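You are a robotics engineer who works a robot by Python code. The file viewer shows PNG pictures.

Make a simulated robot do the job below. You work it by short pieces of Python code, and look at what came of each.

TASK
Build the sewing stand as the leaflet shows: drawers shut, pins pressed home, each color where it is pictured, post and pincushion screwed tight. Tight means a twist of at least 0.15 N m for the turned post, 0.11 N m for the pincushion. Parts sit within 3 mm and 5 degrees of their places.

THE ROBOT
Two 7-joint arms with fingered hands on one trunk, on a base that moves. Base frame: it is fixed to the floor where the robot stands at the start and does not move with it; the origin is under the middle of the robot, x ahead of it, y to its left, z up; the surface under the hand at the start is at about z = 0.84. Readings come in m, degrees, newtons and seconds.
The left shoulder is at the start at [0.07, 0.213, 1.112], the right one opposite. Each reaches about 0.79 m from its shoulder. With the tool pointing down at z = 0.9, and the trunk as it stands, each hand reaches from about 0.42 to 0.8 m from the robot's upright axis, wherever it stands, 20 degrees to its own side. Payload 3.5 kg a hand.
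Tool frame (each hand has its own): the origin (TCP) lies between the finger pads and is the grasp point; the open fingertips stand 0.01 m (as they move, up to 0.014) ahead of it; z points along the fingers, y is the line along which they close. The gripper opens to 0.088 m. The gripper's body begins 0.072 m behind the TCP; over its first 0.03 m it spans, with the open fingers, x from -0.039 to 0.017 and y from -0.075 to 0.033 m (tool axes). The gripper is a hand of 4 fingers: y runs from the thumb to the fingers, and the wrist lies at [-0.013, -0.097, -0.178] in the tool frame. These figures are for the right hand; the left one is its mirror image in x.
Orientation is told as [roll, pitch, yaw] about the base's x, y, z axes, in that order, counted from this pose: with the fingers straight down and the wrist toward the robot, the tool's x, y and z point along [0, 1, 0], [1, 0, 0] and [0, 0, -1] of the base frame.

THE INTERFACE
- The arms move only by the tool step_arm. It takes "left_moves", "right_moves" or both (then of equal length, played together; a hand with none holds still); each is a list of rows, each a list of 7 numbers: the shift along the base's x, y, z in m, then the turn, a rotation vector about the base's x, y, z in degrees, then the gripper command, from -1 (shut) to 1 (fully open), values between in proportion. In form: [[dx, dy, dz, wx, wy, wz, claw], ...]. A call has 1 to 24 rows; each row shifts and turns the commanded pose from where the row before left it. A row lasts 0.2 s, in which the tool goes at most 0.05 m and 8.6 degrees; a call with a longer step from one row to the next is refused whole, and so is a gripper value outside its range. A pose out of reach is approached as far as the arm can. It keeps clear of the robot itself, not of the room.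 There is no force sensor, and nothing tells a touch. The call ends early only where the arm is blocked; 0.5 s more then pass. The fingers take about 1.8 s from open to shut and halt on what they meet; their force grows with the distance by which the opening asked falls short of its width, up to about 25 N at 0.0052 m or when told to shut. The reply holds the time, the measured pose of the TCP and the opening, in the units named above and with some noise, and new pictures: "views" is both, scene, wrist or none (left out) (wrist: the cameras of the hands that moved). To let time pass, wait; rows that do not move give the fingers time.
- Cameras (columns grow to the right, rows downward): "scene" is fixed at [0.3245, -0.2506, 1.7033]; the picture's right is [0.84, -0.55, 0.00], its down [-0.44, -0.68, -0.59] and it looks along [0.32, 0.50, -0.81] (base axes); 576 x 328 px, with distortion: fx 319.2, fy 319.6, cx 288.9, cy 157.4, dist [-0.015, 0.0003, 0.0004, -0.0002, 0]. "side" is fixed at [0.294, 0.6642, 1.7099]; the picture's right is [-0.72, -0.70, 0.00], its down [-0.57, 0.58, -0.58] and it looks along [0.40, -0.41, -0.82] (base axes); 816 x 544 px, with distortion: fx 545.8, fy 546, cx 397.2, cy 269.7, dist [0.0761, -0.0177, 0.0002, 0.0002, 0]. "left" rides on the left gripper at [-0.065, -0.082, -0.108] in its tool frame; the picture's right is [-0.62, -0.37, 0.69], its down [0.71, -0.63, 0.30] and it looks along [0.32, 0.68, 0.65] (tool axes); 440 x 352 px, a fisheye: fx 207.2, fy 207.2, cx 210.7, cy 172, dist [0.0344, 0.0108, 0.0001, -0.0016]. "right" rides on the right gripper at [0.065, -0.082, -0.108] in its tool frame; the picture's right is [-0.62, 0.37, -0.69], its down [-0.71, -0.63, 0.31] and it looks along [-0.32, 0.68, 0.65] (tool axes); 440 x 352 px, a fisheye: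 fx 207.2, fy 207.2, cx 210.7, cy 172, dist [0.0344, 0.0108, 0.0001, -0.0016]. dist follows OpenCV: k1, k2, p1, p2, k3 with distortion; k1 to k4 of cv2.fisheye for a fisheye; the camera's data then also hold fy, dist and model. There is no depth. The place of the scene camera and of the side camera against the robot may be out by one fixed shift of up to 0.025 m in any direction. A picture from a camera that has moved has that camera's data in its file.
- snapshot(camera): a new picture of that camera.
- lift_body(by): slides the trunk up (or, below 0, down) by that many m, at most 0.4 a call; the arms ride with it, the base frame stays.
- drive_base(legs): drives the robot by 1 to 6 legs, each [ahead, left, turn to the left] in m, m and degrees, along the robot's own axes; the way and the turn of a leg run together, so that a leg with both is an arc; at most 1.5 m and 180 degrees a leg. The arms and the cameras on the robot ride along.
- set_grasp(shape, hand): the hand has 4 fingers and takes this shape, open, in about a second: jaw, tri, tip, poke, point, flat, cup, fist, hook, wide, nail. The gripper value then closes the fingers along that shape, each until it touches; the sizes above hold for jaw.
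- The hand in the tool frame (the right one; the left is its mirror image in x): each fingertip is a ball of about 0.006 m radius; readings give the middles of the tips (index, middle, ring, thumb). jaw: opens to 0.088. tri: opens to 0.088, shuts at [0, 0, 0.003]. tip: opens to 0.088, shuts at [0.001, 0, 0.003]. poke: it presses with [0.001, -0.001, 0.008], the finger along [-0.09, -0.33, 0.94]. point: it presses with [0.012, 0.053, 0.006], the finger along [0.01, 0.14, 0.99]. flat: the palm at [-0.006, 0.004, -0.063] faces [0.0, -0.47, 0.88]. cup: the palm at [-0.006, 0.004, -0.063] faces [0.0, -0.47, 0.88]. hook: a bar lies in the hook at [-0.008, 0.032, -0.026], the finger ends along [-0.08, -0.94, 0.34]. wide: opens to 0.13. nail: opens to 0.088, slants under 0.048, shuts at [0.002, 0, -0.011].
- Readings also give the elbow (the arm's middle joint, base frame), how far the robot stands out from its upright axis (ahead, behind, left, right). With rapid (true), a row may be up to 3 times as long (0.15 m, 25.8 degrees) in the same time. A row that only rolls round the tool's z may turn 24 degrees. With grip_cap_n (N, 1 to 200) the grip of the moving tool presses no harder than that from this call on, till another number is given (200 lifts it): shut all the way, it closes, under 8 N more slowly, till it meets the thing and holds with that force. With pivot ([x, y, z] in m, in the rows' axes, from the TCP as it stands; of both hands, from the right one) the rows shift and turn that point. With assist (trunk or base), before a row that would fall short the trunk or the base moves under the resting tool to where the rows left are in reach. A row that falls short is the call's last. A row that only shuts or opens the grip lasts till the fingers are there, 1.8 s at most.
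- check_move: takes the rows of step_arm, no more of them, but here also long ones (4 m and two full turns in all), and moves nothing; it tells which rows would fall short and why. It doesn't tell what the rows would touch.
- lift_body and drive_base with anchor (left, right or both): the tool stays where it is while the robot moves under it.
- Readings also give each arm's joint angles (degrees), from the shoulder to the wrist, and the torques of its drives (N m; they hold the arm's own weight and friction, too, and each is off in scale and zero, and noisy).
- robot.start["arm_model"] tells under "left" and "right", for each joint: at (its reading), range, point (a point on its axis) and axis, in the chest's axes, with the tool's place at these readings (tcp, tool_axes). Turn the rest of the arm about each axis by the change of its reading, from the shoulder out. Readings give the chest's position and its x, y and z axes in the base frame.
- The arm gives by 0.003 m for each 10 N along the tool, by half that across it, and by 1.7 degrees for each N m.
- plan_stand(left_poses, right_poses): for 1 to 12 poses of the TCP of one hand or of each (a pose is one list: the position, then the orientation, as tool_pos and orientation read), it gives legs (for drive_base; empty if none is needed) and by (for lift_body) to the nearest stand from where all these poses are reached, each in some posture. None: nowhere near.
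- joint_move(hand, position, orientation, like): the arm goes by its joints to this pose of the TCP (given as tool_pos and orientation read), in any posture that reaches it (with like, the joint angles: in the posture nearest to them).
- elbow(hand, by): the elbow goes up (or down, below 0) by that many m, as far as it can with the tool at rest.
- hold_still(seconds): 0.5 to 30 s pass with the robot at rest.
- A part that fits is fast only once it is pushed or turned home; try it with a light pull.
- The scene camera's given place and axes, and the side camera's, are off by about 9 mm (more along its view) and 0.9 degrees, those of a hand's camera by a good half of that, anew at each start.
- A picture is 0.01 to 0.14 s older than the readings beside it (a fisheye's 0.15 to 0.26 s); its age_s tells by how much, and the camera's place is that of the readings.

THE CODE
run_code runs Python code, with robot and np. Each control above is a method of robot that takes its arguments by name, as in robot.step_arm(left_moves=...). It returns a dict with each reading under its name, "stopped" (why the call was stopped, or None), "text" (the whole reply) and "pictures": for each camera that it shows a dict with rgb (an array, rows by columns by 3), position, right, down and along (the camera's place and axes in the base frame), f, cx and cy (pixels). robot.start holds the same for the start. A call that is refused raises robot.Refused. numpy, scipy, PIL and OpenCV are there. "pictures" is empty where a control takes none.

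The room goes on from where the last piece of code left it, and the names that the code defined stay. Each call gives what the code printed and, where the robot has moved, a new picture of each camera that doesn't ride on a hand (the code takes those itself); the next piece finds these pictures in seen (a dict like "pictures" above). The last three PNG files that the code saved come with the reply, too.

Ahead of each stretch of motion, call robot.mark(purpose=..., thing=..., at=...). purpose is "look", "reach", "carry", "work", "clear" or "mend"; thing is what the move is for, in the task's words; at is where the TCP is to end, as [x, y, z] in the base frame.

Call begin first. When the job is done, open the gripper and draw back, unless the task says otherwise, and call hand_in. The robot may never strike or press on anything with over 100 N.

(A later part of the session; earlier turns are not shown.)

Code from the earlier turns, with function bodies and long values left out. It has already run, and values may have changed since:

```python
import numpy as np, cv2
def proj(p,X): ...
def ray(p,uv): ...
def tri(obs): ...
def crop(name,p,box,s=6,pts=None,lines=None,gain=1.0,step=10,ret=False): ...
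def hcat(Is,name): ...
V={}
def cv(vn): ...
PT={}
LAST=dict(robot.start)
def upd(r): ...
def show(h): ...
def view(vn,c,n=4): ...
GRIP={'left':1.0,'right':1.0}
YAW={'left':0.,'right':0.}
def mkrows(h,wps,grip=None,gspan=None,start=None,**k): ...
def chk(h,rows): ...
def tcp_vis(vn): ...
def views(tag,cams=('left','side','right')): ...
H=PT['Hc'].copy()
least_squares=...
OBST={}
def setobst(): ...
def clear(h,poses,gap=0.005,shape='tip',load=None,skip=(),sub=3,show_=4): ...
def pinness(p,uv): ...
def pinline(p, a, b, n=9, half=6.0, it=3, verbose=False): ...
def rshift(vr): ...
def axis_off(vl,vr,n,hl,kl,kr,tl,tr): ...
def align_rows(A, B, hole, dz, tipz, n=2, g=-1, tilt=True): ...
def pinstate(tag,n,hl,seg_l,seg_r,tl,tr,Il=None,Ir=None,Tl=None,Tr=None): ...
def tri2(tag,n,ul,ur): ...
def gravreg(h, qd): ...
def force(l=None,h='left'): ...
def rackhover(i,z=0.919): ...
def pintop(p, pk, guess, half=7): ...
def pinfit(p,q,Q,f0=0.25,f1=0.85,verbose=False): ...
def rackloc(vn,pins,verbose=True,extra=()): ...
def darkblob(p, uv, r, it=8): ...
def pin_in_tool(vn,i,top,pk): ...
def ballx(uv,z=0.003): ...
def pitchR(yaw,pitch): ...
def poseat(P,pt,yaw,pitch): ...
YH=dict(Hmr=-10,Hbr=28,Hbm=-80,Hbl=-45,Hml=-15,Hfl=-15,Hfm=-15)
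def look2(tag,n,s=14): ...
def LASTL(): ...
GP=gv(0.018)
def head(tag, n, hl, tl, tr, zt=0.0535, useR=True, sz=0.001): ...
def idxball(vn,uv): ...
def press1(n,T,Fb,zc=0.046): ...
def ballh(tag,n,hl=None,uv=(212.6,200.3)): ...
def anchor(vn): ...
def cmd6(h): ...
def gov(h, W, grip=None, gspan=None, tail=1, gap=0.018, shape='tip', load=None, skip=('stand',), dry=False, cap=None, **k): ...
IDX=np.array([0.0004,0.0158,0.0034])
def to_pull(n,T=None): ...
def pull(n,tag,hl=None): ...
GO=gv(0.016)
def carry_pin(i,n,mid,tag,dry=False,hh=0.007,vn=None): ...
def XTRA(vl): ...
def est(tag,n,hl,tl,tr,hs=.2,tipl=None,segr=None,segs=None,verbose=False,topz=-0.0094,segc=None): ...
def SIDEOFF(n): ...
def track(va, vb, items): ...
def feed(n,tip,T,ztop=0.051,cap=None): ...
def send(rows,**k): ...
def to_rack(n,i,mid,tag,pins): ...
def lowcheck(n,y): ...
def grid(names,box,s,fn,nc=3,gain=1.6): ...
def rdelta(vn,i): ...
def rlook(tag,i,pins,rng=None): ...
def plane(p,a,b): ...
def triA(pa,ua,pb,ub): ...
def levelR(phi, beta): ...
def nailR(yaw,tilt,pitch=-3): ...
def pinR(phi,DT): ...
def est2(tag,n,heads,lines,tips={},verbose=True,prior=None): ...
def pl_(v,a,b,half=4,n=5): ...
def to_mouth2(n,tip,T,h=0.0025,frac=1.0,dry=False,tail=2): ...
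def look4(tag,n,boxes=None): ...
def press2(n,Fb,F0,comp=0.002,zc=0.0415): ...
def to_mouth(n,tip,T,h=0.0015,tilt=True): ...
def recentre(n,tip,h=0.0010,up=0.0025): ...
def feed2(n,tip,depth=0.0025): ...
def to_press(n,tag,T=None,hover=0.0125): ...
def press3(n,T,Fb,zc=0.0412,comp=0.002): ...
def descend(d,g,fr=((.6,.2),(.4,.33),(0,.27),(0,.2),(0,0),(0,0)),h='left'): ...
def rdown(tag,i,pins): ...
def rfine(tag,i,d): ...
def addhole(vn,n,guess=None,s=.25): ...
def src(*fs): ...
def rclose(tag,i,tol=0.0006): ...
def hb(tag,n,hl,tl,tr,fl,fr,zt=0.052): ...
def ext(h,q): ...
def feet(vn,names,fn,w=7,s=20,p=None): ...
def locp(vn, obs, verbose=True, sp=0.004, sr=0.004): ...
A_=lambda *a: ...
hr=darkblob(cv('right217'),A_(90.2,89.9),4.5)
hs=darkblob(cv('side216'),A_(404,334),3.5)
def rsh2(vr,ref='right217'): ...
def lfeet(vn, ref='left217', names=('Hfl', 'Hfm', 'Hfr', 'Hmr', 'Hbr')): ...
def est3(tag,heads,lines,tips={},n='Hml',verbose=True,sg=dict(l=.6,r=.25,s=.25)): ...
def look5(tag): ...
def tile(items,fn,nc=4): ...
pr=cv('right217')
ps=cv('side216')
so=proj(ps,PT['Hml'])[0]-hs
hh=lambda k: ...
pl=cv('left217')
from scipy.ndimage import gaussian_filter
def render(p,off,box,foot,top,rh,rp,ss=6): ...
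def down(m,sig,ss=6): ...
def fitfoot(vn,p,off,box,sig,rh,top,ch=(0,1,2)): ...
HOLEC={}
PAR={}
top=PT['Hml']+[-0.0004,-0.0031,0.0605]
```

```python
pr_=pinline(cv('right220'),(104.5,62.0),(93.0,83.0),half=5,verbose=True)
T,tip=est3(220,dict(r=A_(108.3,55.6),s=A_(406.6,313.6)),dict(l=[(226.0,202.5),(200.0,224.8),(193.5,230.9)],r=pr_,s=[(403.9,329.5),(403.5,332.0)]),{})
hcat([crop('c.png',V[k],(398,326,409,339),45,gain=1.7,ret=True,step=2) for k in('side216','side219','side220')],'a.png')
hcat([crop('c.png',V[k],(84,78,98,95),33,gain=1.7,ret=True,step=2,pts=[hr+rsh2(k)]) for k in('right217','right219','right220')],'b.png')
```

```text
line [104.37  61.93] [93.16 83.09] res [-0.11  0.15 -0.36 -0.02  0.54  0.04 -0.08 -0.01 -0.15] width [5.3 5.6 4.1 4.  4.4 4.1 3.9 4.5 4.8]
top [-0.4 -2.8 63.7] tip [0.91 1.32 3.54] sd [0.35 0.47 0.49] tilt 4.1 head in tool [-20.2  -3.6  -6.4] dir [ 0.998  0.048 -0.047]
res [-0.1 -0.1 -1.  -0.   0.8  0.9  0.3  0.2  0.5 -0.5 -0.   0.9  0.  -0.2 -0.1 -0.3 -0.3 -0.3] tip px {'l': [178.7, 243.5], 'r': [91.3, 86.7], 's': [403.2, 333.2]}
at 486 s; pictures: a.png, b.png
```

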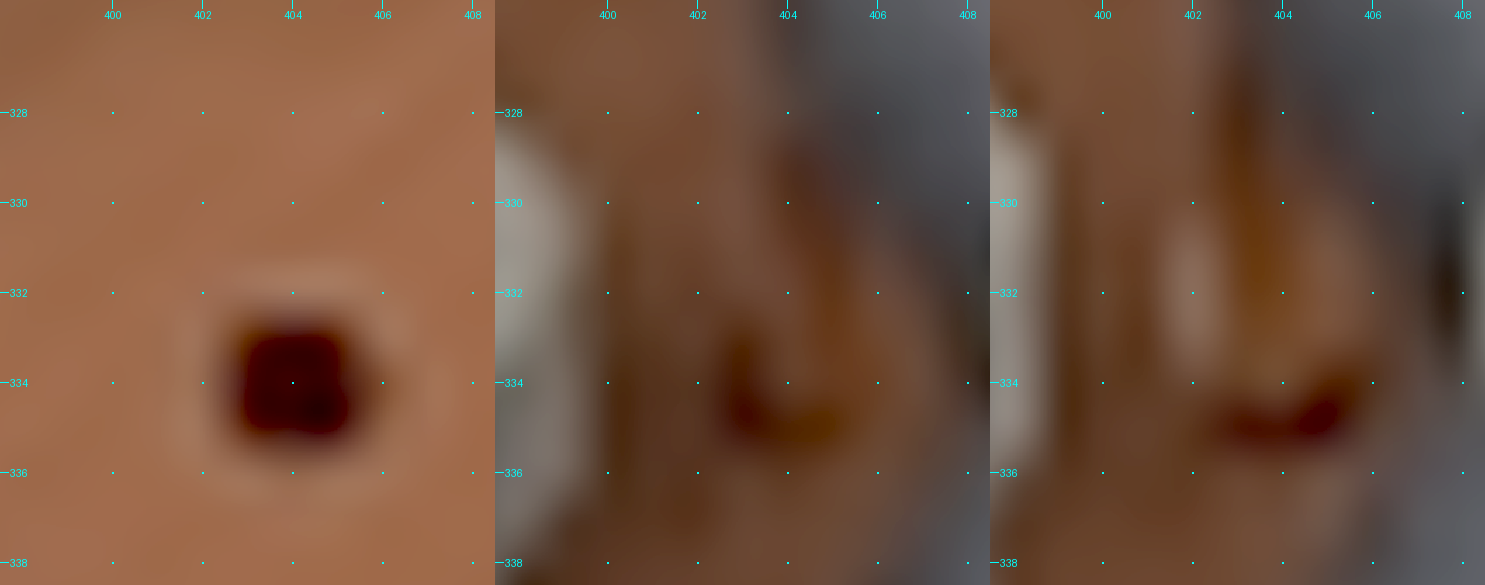

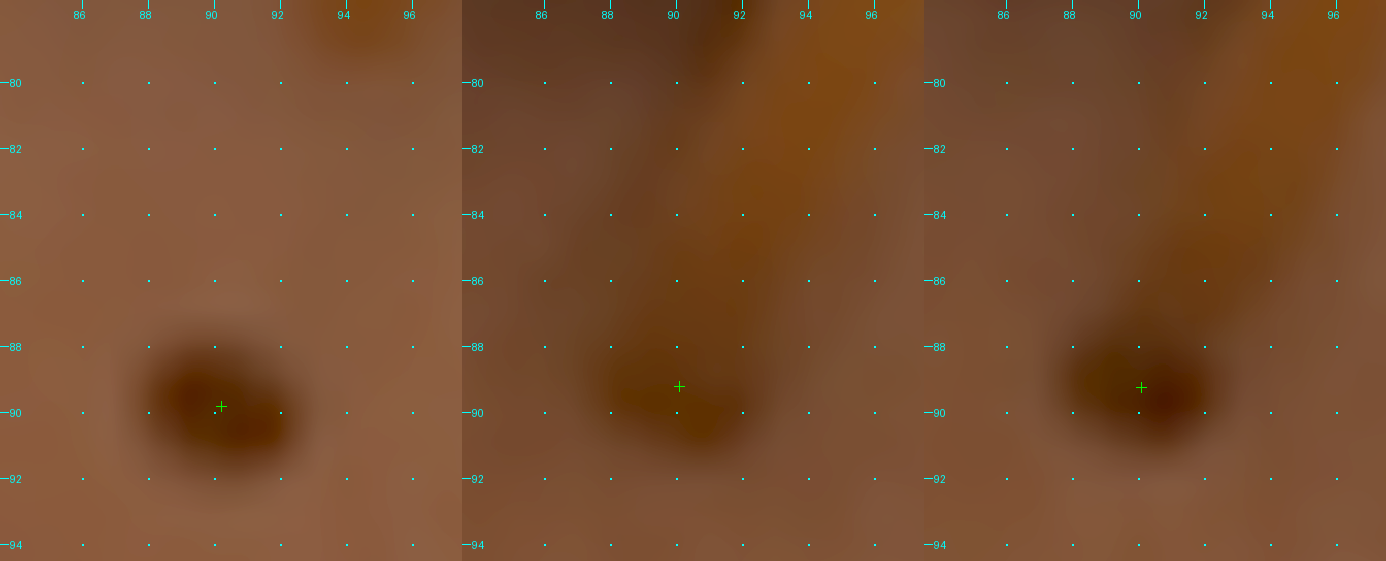

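```python
anchor('left220')
send({'left':[[-0.0008,-0.001,-0.002,0,0,0,-1],[0,0,-0.0028,0,0,0,-1],[0,0,0,0,0,0,-1],[0,0,0,0,0,0,-1]]});show('left');print(force()[0],LAST['left_fingertips']);look5(221)
crop('b.png',V['left221'],(188,188,240,240),14,gain=1.7)
hcat([crop('c.png',V[k],(398,326,409,339),45,gain=1.7,ret=True,step=2) for k in('side219','side220','side221')],'c.png')
```

```text
left t 487.4 pos [0.5879 0.3321 0.9385] ori [-88.8   1.4   1.8] gap 0.0022 q [90.3, 71.0, 44.2, 121.5, -36.0, -7.5, -22.0] stop None chest [0.1416, 0.2056, 1.1055]
[-1.   0.7  0.4] [[-0.0023, 0.0054, -0.0108], [0.0075, -0.0034, -0.045], [0.0208, -0.0052, -0.0509], [-0.0022, -0.0084, -0.0113]]
left221 [2.5 1.7 0.8] [-0.08 -0.09 -0.03] res [[0.1, -0.2], [0.1, 0.4], [0.0, -0.3], [-0.3, 0.1]] vis-read [-1.1 -1.7  0.1]
at 487 s; pictures: scene, side, a.png, b.png, c.png
```

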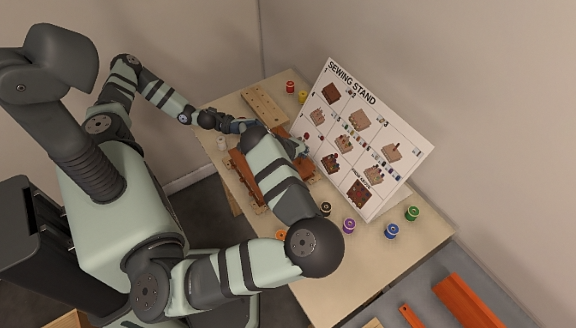

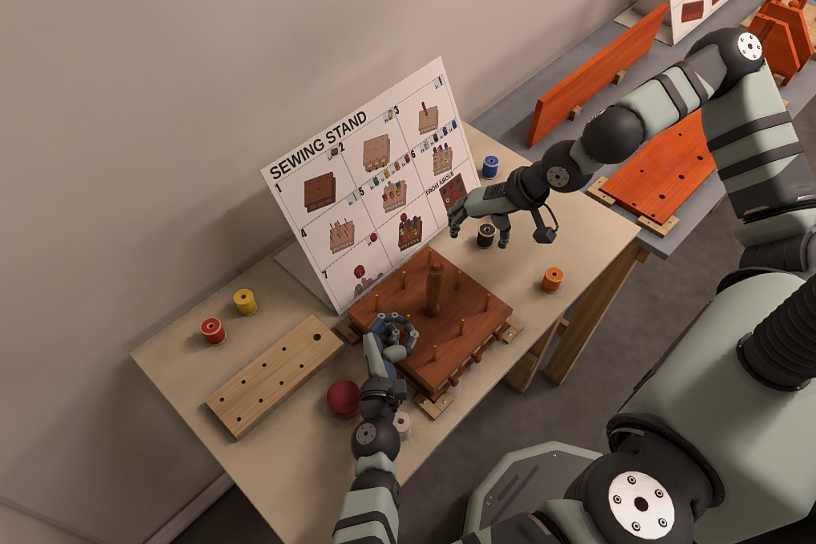

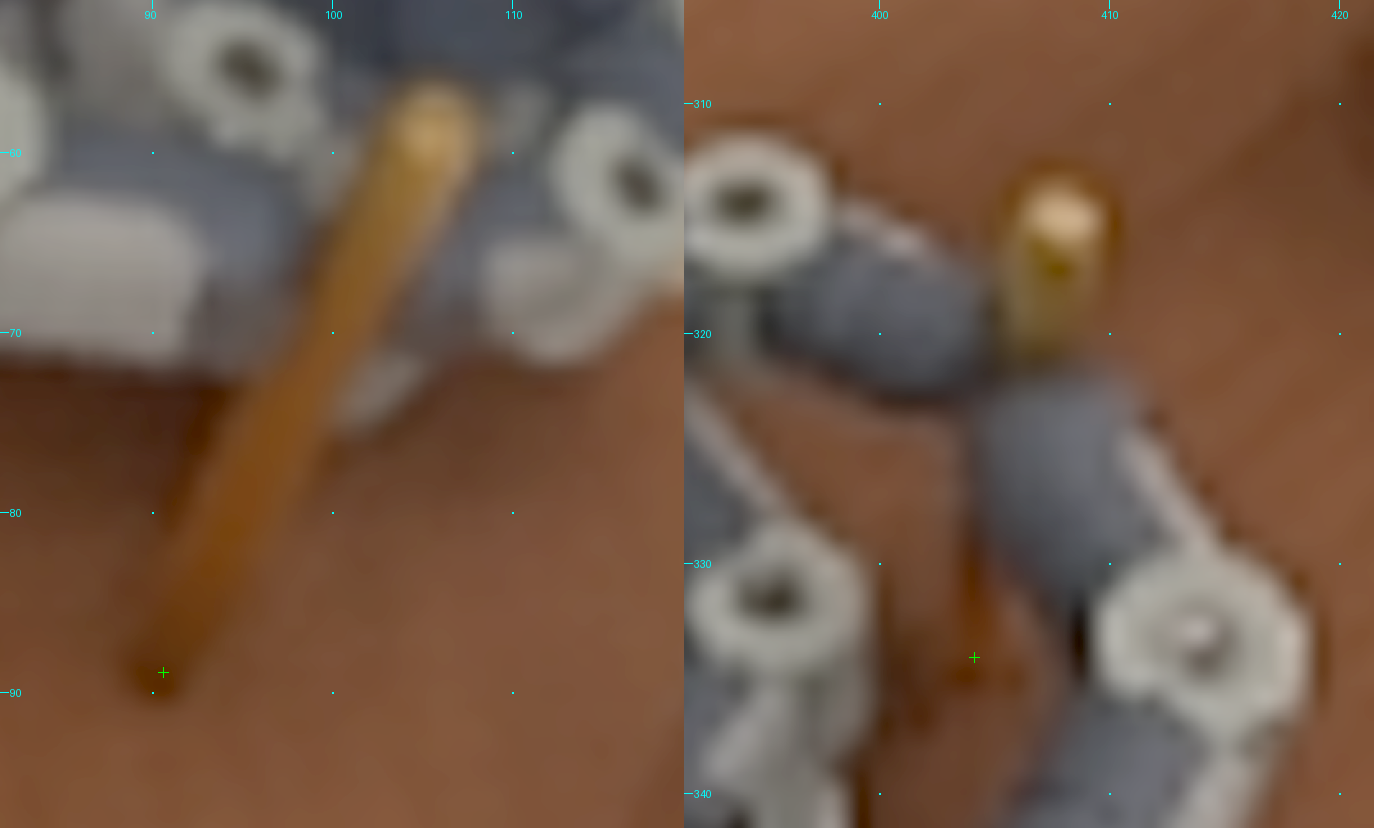

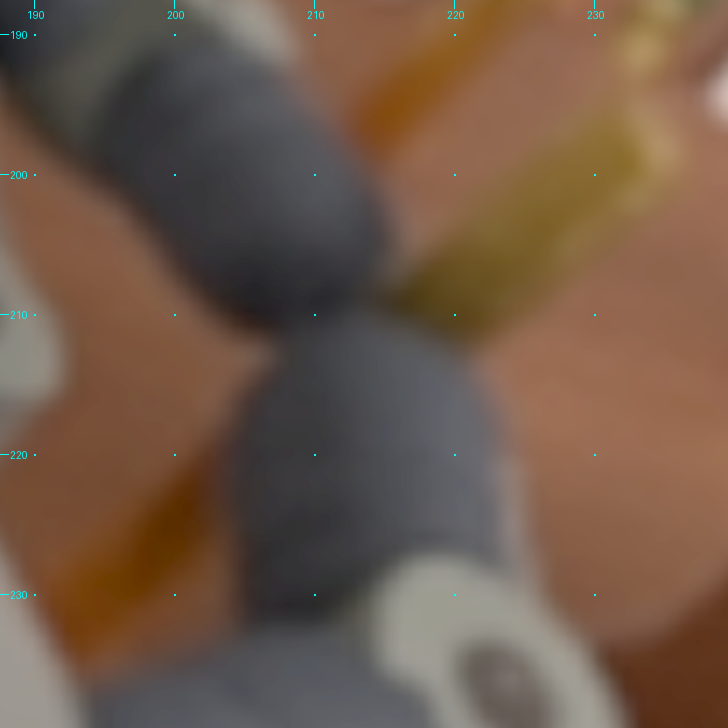

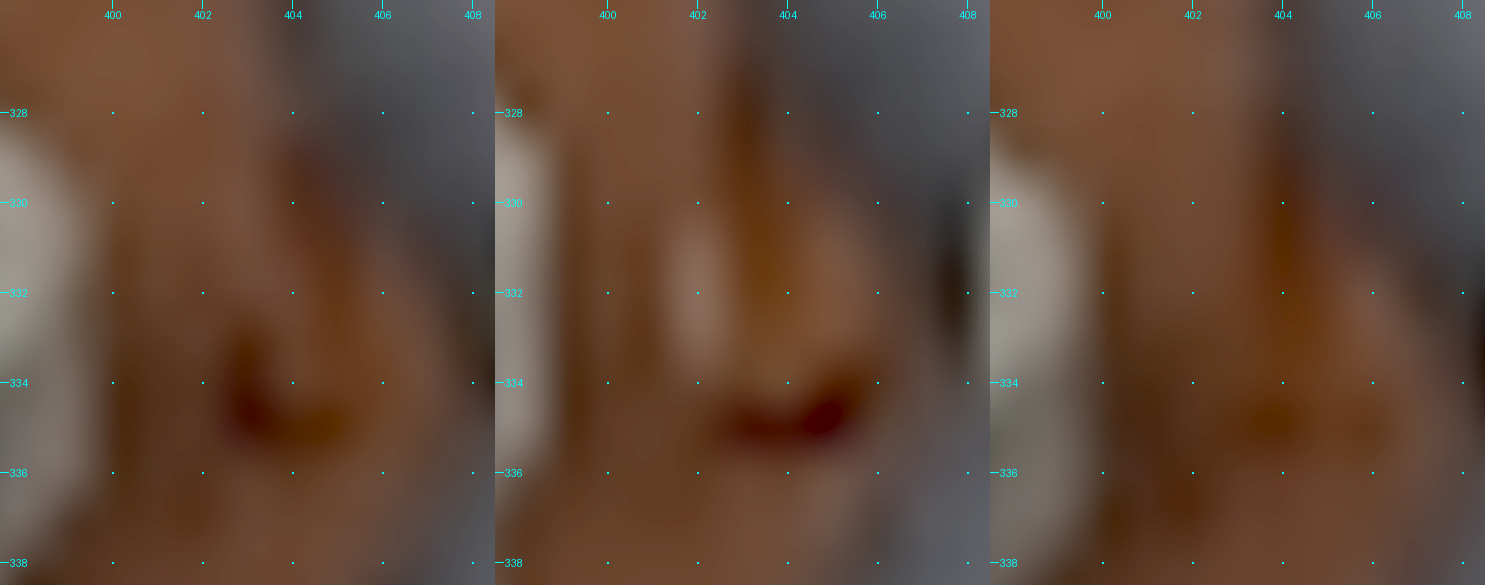

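```python
pr_=pinline(cv('right221'),(102.3,64.5),(92.0,85.0),half=5,verbose=True)
T,tip=est3(221,dict(r=A_(105.7,58.9),s=A_(407.9,315.1),l=A_(231.8,198.9)),dict(l=[(200.0,224.8),(193.5,230.9)],r=pr_,s=[(404.4,331.0),(404.1,333.5)]),{})
```

```text
line [102.26  64.48] [92.31 85.15] res [-0.03  0.13 -0.25 -0.06  0.32 -0.14  0.11 -0.01 -0.08] width [5.  5.5 4.7 4.2 4.2 4.5 4.3 4.3 4.7]
top [-2.3 -3.8 58.4] tip [ 0.17  0.53 -1.68] sd [0.36 0.51 0.51] tilt 4.7 head in tool [-20.3  -4.   -6.3] dir [ 0.996  0.068 -0.049]
res [-0.8  0.8 -1.2  1.8  2.  -2.2  0.3 -0.8  0.5  0.6 -0.2 -0.   0.6 -0.3  0.1 -0.1 -0.3  0.6 -0.1] tip px {'l': [178.2, 242.6], 'r': [90.3, 89.3], 's': [403.8, 334.7]}
at 487 s; pictures: none, as the robot has not moved
```

```python
anchor('left221');robot.mark(purpose='work',thing='pin (feed into its hole)',at=[0.589,0.334,0.935])
send({'left':[[0.0008,0.0012,-0.0008,0,0,0,-1],[0.0007,0.0013,-0.0022,0,0,0,-1],[0,0,0,0,0,0,-1],[0,0,0,0,0,0,-1]]});show('left');print(force()[0],LAST['left_fingertips']);look5(222)
crop('b.png',V['left222'],(188,185,243,240),14,gain=1.7)
```

```text
left t 488.2 pos [0.5893 0.3363 0.9347] ori [-88.8   1.4   1.8] gap 0.0022 q [90.0, 70.9, 44.1, 120.4, -36.4, -8.4, -21.6] stop None chest [0.1415, 0.2056, 1.1056]
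[-2.1  2.2  2.5] [[-0.0023, 0.0054, -0.0108], [0.0075, -0.0034, -0.045], [0.0208, -0.0052, -0.0509], [-0.0027, -0.0091, -0.0119]]
left222 [3.9 1.5 1.9] [-0.08 -0.11 -0.02] res [[0.1, -0.2], [0.1, 0.3], [-0.1, -0.1], [-0.2, 0.1]] vis-read [-0.4 -2.6  3. ]
at 488 s; pictures: scene, side, a.png, b.png
```

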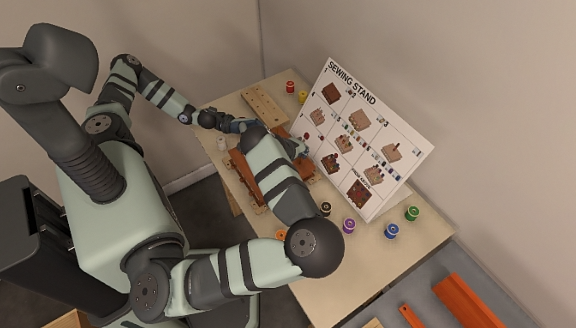

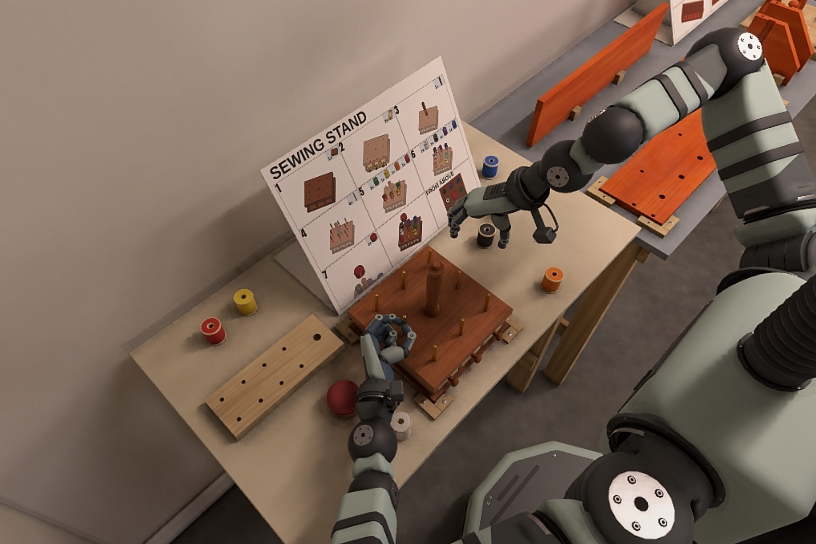

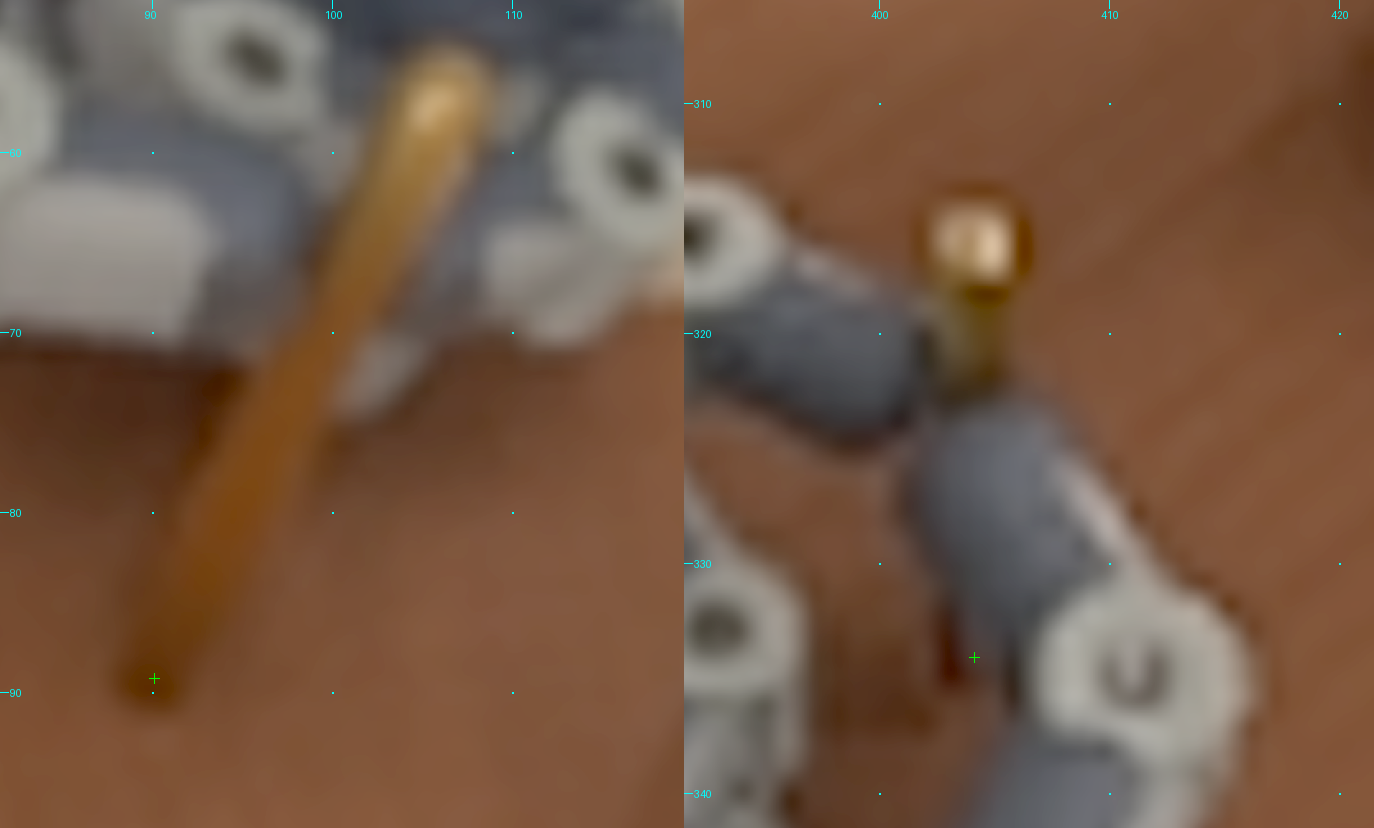

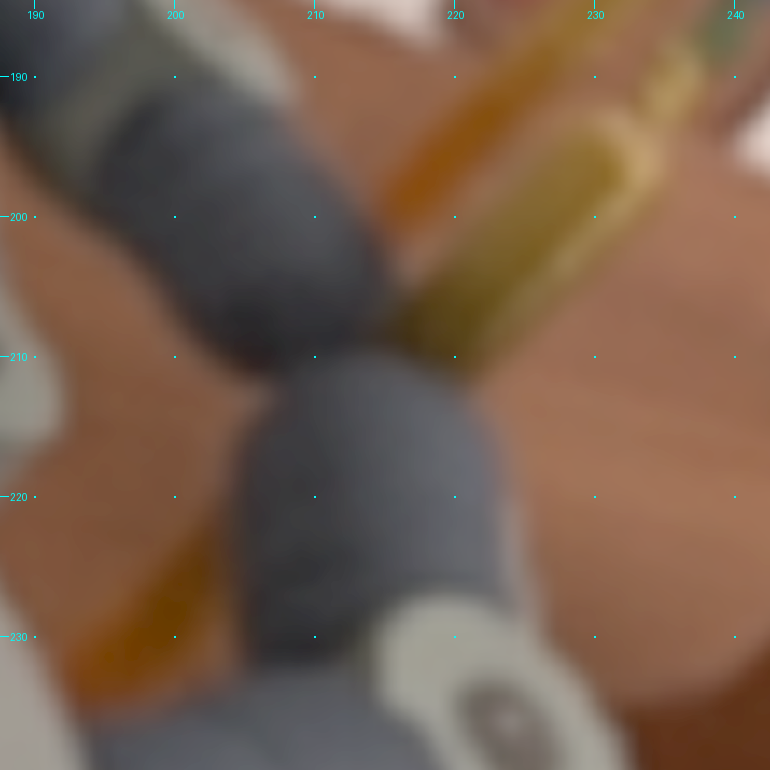

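```python
pr_=pinline(cv('right222'),(102.8,63.0),(92.0,85.0),half=5,verbose=True)
T,tip=est3(222,dict(r=A_(106.2,57.2),s=A_(404.2,316.2),l=A_(230.7,196.8)),dict(l=[(200.5,226.0),(194.5,232.0)],r=pr_),{})
print(tcp_vis('left221').round(4),tcp_vis('left222').round(4),cmd6('left').round(4))
hcat([crop('c.png',V[k],(84,78,98,95),24,gain=1.7,ret=True,step=2,pts=[hr+rsh2(k)]) for k in('right219','right221','right222')]+[crop('c.png',V['right222'],(31,84,45,101),24,gain=1.7,ret=True,step=2)],'a.png')
hcat([crop('c.png',V[k],(398,326,409,339),40,gain=1.7,ret=True,step=2) for k in('side219','side221','side222')],'b.png')
```

```text
line [102.9   63.05] [91.94 84.97] res [-0.07  0.06 -0.17 -0.03  0.28  0.11 -0.04 -0.11 -0.04] width [5.  5.7 4.9 4.1 4.4 4.5 4.1 4.9 4.9]
top [ 0.8  0.8 57. ] tip [ 0.64  1.37 -3.3 ] sd [0.46 0.62 0.41] tilt 0.6 head in tool [-19.8  -2.9  -7.5] dir [1.    0.023 0.011]
res [-0.1  0.5 -0.3  1.6  0.9 -1.2  0.2 -0.1  0.2  0.3 -0.2 -0.1  0.4  0.1 -0.1 -0.2 -0. ] tip px {'l': [181.0, 244.7], 'r': [89.6, 89.9], 's': [403.3, 335.3]}
[0.5868 0.3304 0.9386] [0.5889 0.3337 0.9377] [  0.5883   0.3329   0.9356 -88.8      1.4      1.8   ]
at 488 s; pictures: a.png, b.png
```

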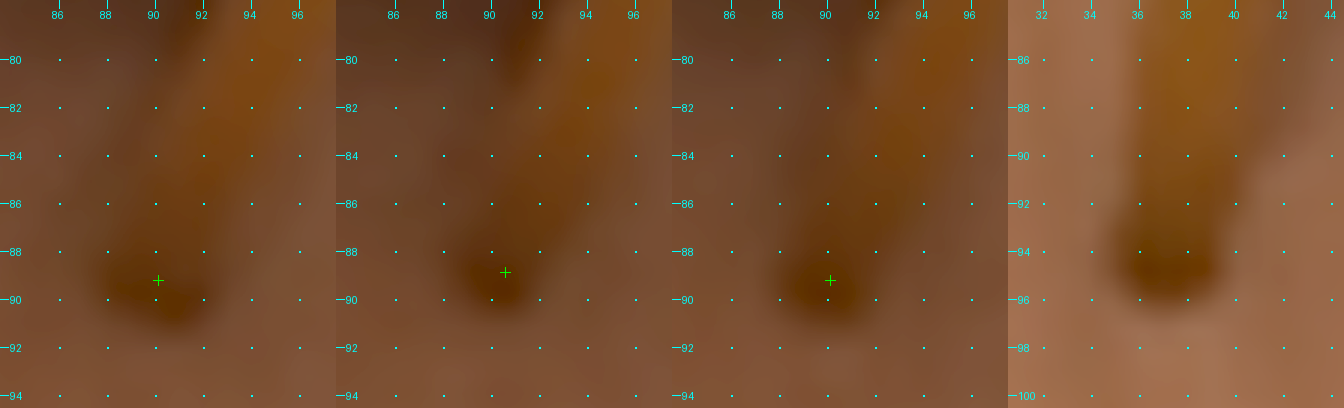

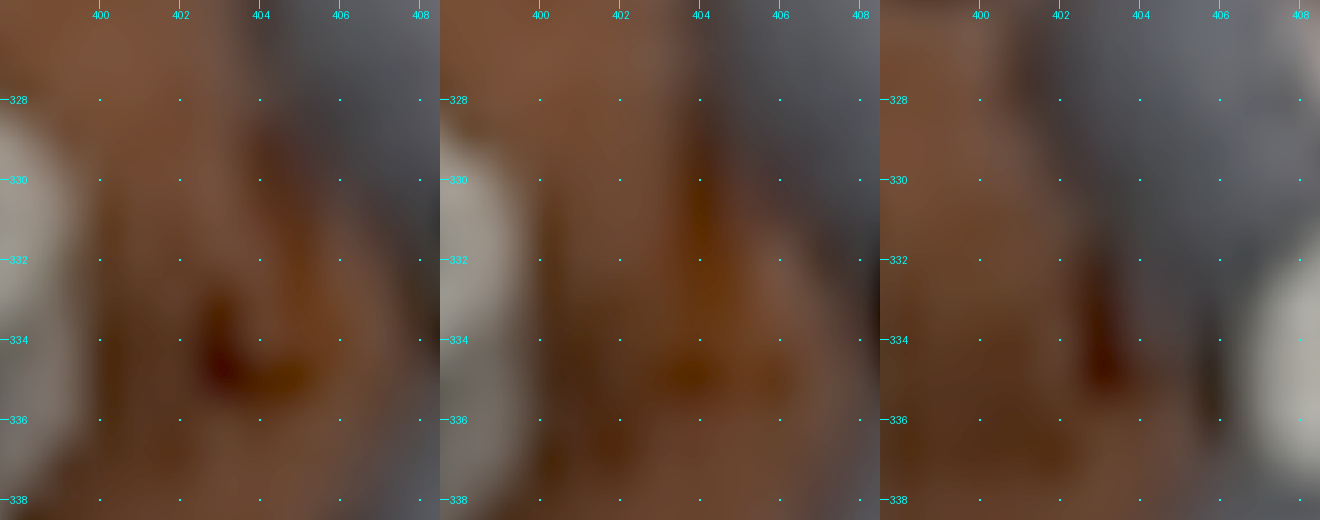

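```python
YH['Hml']=-45;n='Hml';OBST['Pml']=(PT[n][:2],0.003,H[2]+0.060)
s=cmd6('left');e=poseat(PT[n]+[0,0,0.0575+0.0125],IDX,-45,-12)
W=[s+[0,0.022,0.012,0,0,0],np.r_[0.583,0.372,0.99,s[3:]+(e[3:]-s[3:])*0.35],np.r_[0.572,0.362,1.005,e[3:]]]
g0=GRIP['left'];GRIP['left']=GO
rows,poses=mkrows('left',W,start=s,v=0.02,w=8,rad=[0.01,0.015]);GRIP['left']=g0
clear('left',poses,gap=0.016,skip=('Pml',),show_=5);clear('left',poses[3:],gap=0.016,skip=('stand',),show_=2);clear('left',[poses[-1],poses[-1]],gap=0.088,skip=())
t=chk('left',rows)['text'];print(len(rows),t[:80])
if t.startswith('every'):
    robot.mark(purpose='reach',thing='pin (to press it home)',at=[round(float(v),3) for v in e[:3]])
    send({'left':[[0,0,0,0,0,0,GO]]});send({'left':rows});YAW['left']=-45;show('left')
    views(223,('right',));view('side223','side',4)
    hcat([crop('c.png',V['right223'],(76,45,126,98),14,gain=1.7,ret=True,pts=[hr+rsh2('right223')]),crop('c.png',V['side223'],(392,306,422,342),20,gain=1.7,ret=True,pts=[hs])],'a.png')
```

```text
clear [('stand', 1, 0.0, [0.033, 0.037, -0.01]), ('Swhite', 4, 0.0, [0.013, -0.069, -0.138]), ('cushion', 9, 0.3, [0.039, 0.009, -0.11]), ('Pbl', 23, 0.0, [0.0, 0.03, -0.016]), ('Pfl', 28, 0.0, [0.0, -0.028, -0.03])]
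clear [('Pml', 11, 0.0, [0.0, -0.014, 0.002]), ('cushion', 31, 0.0, [0.013, -0.06, -0.125])]
clear [('post', 35, 0.0, [0.0, 0.055, -0.01]), ('stud', 42, 0.0, [0.0, 0.055, -0.01]), ('Pml', 50, 0.0, [0.0, 0.05, 0.003]), ('Pfl', 62, 0.0, [0.0, -0.05, 0.002])]
16 every row is in reach
left fingertips at the last pose, as now bent (base frame)
left t 493.2 pos [0.5734 0.3645 1.0058] ori [  0.2 -12.4 -45.3] gap 0.0167 q [140.8, 67.7, 55.9, 133.1, 41.3, -3.4, -63.8] stop None chest [0.1417, 0.2055, 1.105]
at 493 s; pictures: scene, side, a.png
```

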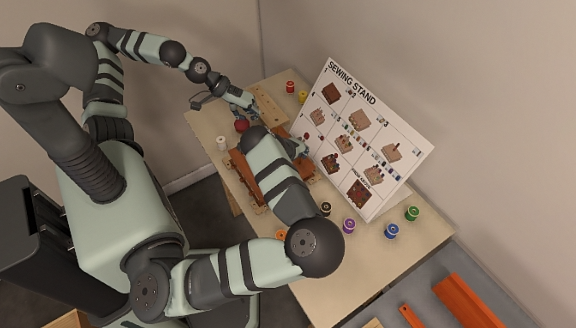

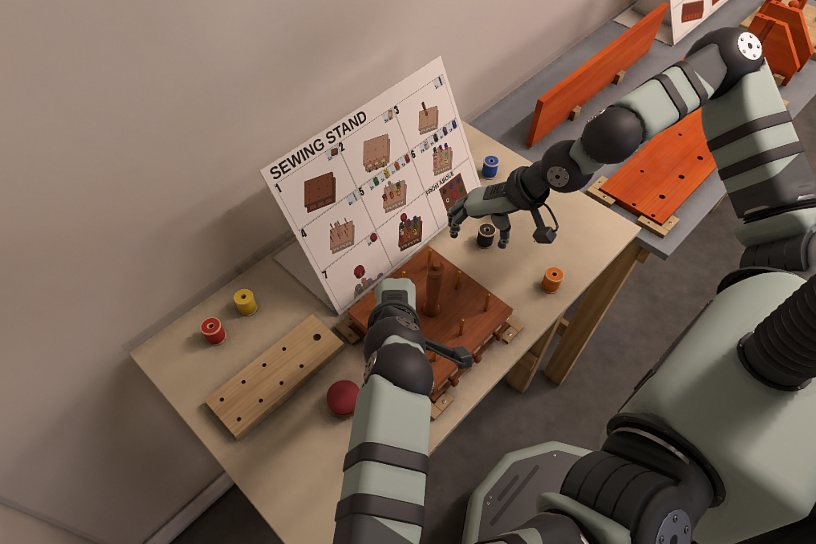

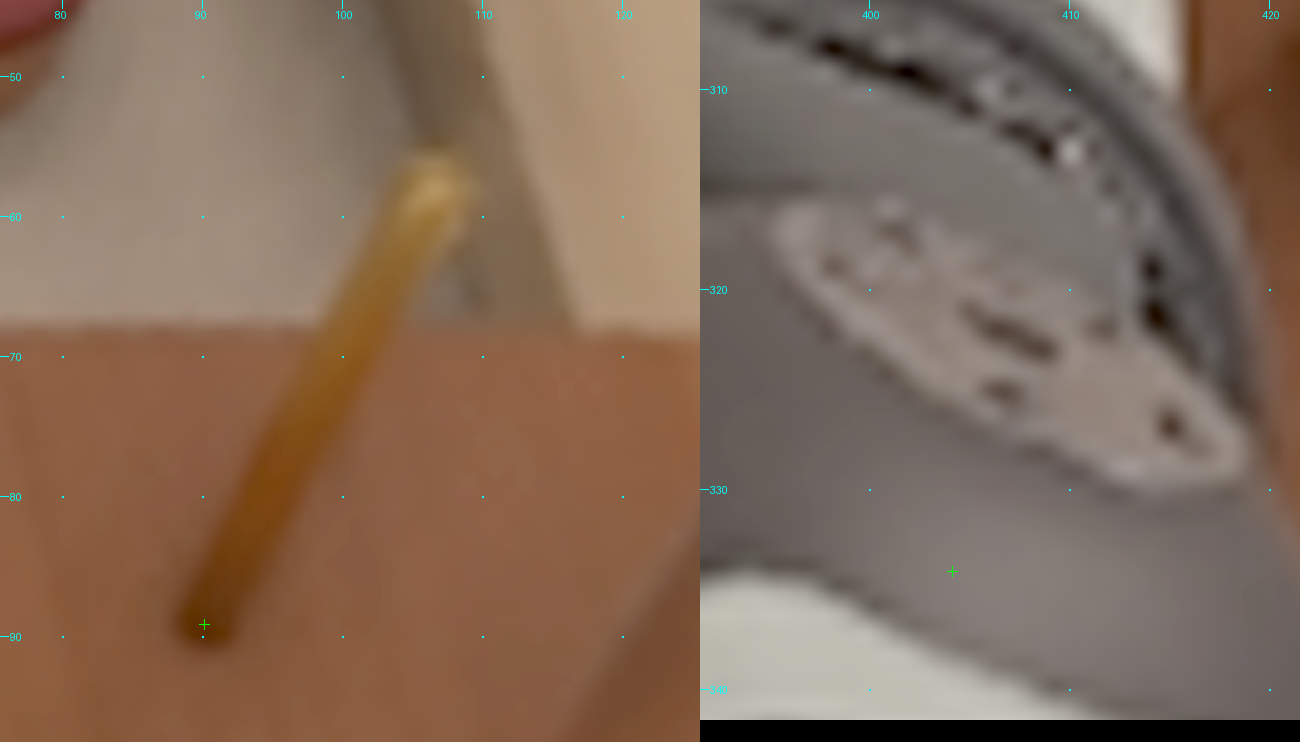

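```python
r=upd(robot.set_grasp(shape='tip',hand='left'));GRIP['left']=1
e=poseat(PT[n]+[0.0005,0.0005,0.0565+0.0135],IDX,-45,-12)
gov('left',[e],grip=GP,gspan=(0,0.05),v=0.008,acc=1.5,tail=3,cap=25,skip=('stand','Pml'))
def look6(tag):
    views(tag,('left','right'))
    crop('a.png',V['right%d'%tag],(82,38,128,96),16,gain=1.7,pts=[hr+rsh2('right%d'%tag)])
    crop('b.png',V['left%d'%tag],(195,185,275,245),14,gain=1.8,pts=proj(cv('left%d'%tag),PT['Hml']))
look6(224);feet('left224',['Hml','Hfl','Hfm','Hmr','Hbl','Hbm','Hfr'],'c.png')
```

```text
clear [('post', 36, 6.0, [0.0, 0.035, -0.033]), ('Pfl', 41, 6.0, [0.0, -0.018, -0.002]), ('stud', 44, 6.0, [0.0, 0.035, -0.033]), ('Pbl', 46, 6.0, [0.033, 0.037, -0.01])]
left t 496.6 pos [0.5761 0.3552 0.9712] ori [  0.1 -12.2 -45.3] gap 0.0181 q [135.1, 65.9, 53.3, 134.0, 36.2, 3.1, -66.0] stop None chest [0.1418, 0.2054, 1.105]
at 497 s; pictures: scene, side, a.png, b.png, c.png
```

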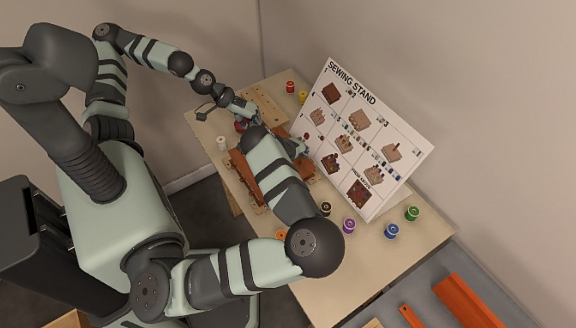

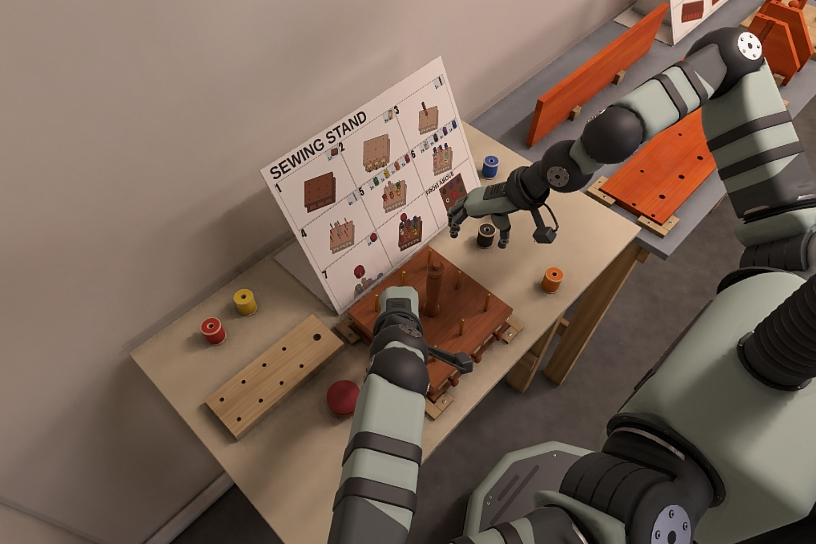

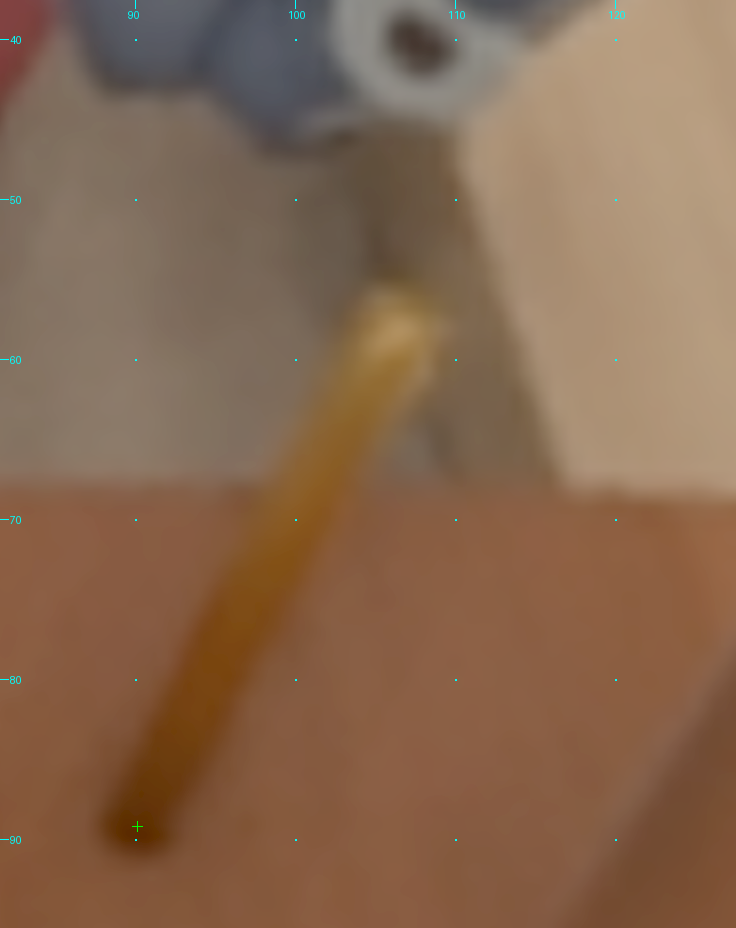

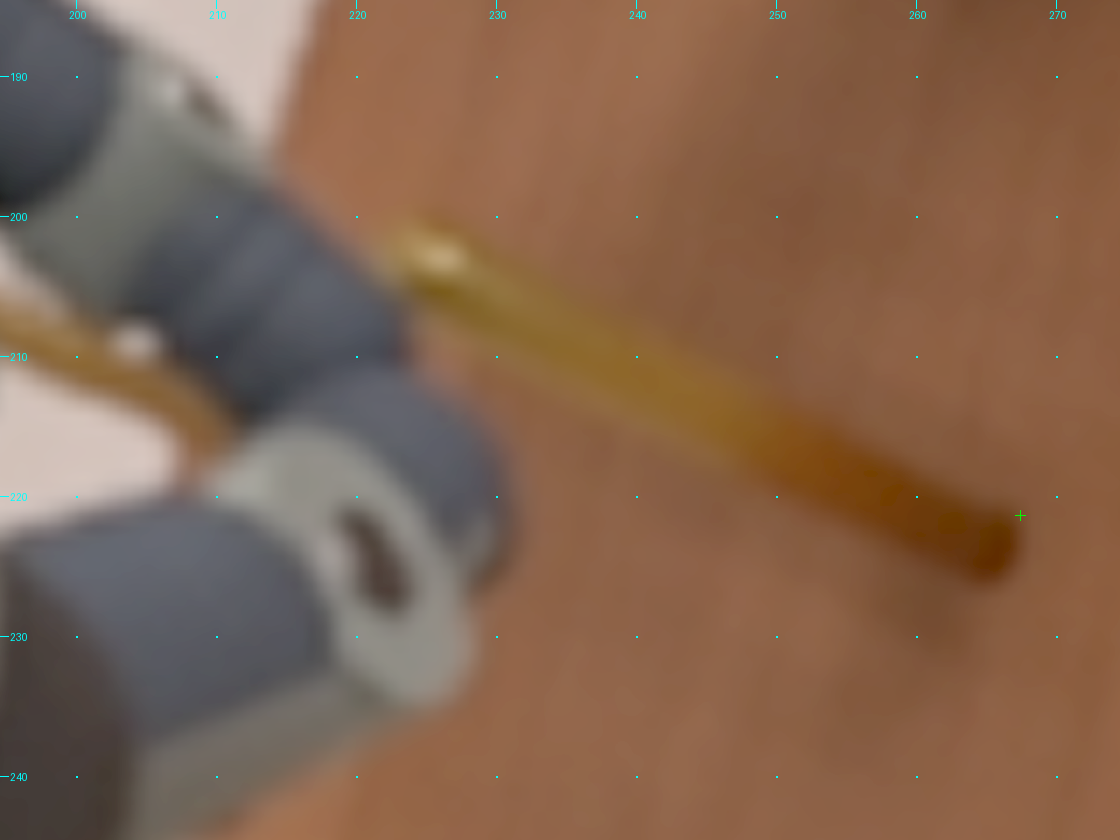

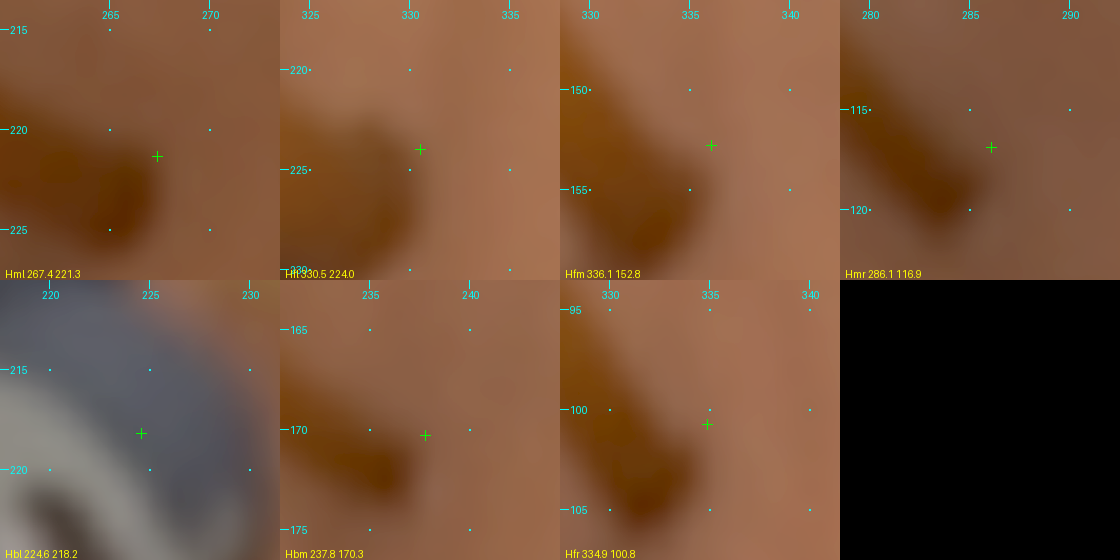

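```python
send({'left':[[0,0,0,0,0,0,GP]]*2});show('left');print(LAST['left_fingertips']);look6(225)
```

```text
left t 497.1 pos [0.5761 0.3553 0.9712] ori [  0.1 -12.3 -45.1] gap 0.0197 q [135.1, 65.9, 53.3, 134.0, 36.2, 3.1, -66.0] stop None chest [0.1418, 0.2054, 1.105]
[[-0.0001, 0.0153, 0.0029], [0.0067, -0.0033, -0.0389], [0.0206, -0.0054, -0.0467], [-0.0006, -0.0152, 0.002]]
at 497 s; pictures: scene, side, a.png, b.png
```

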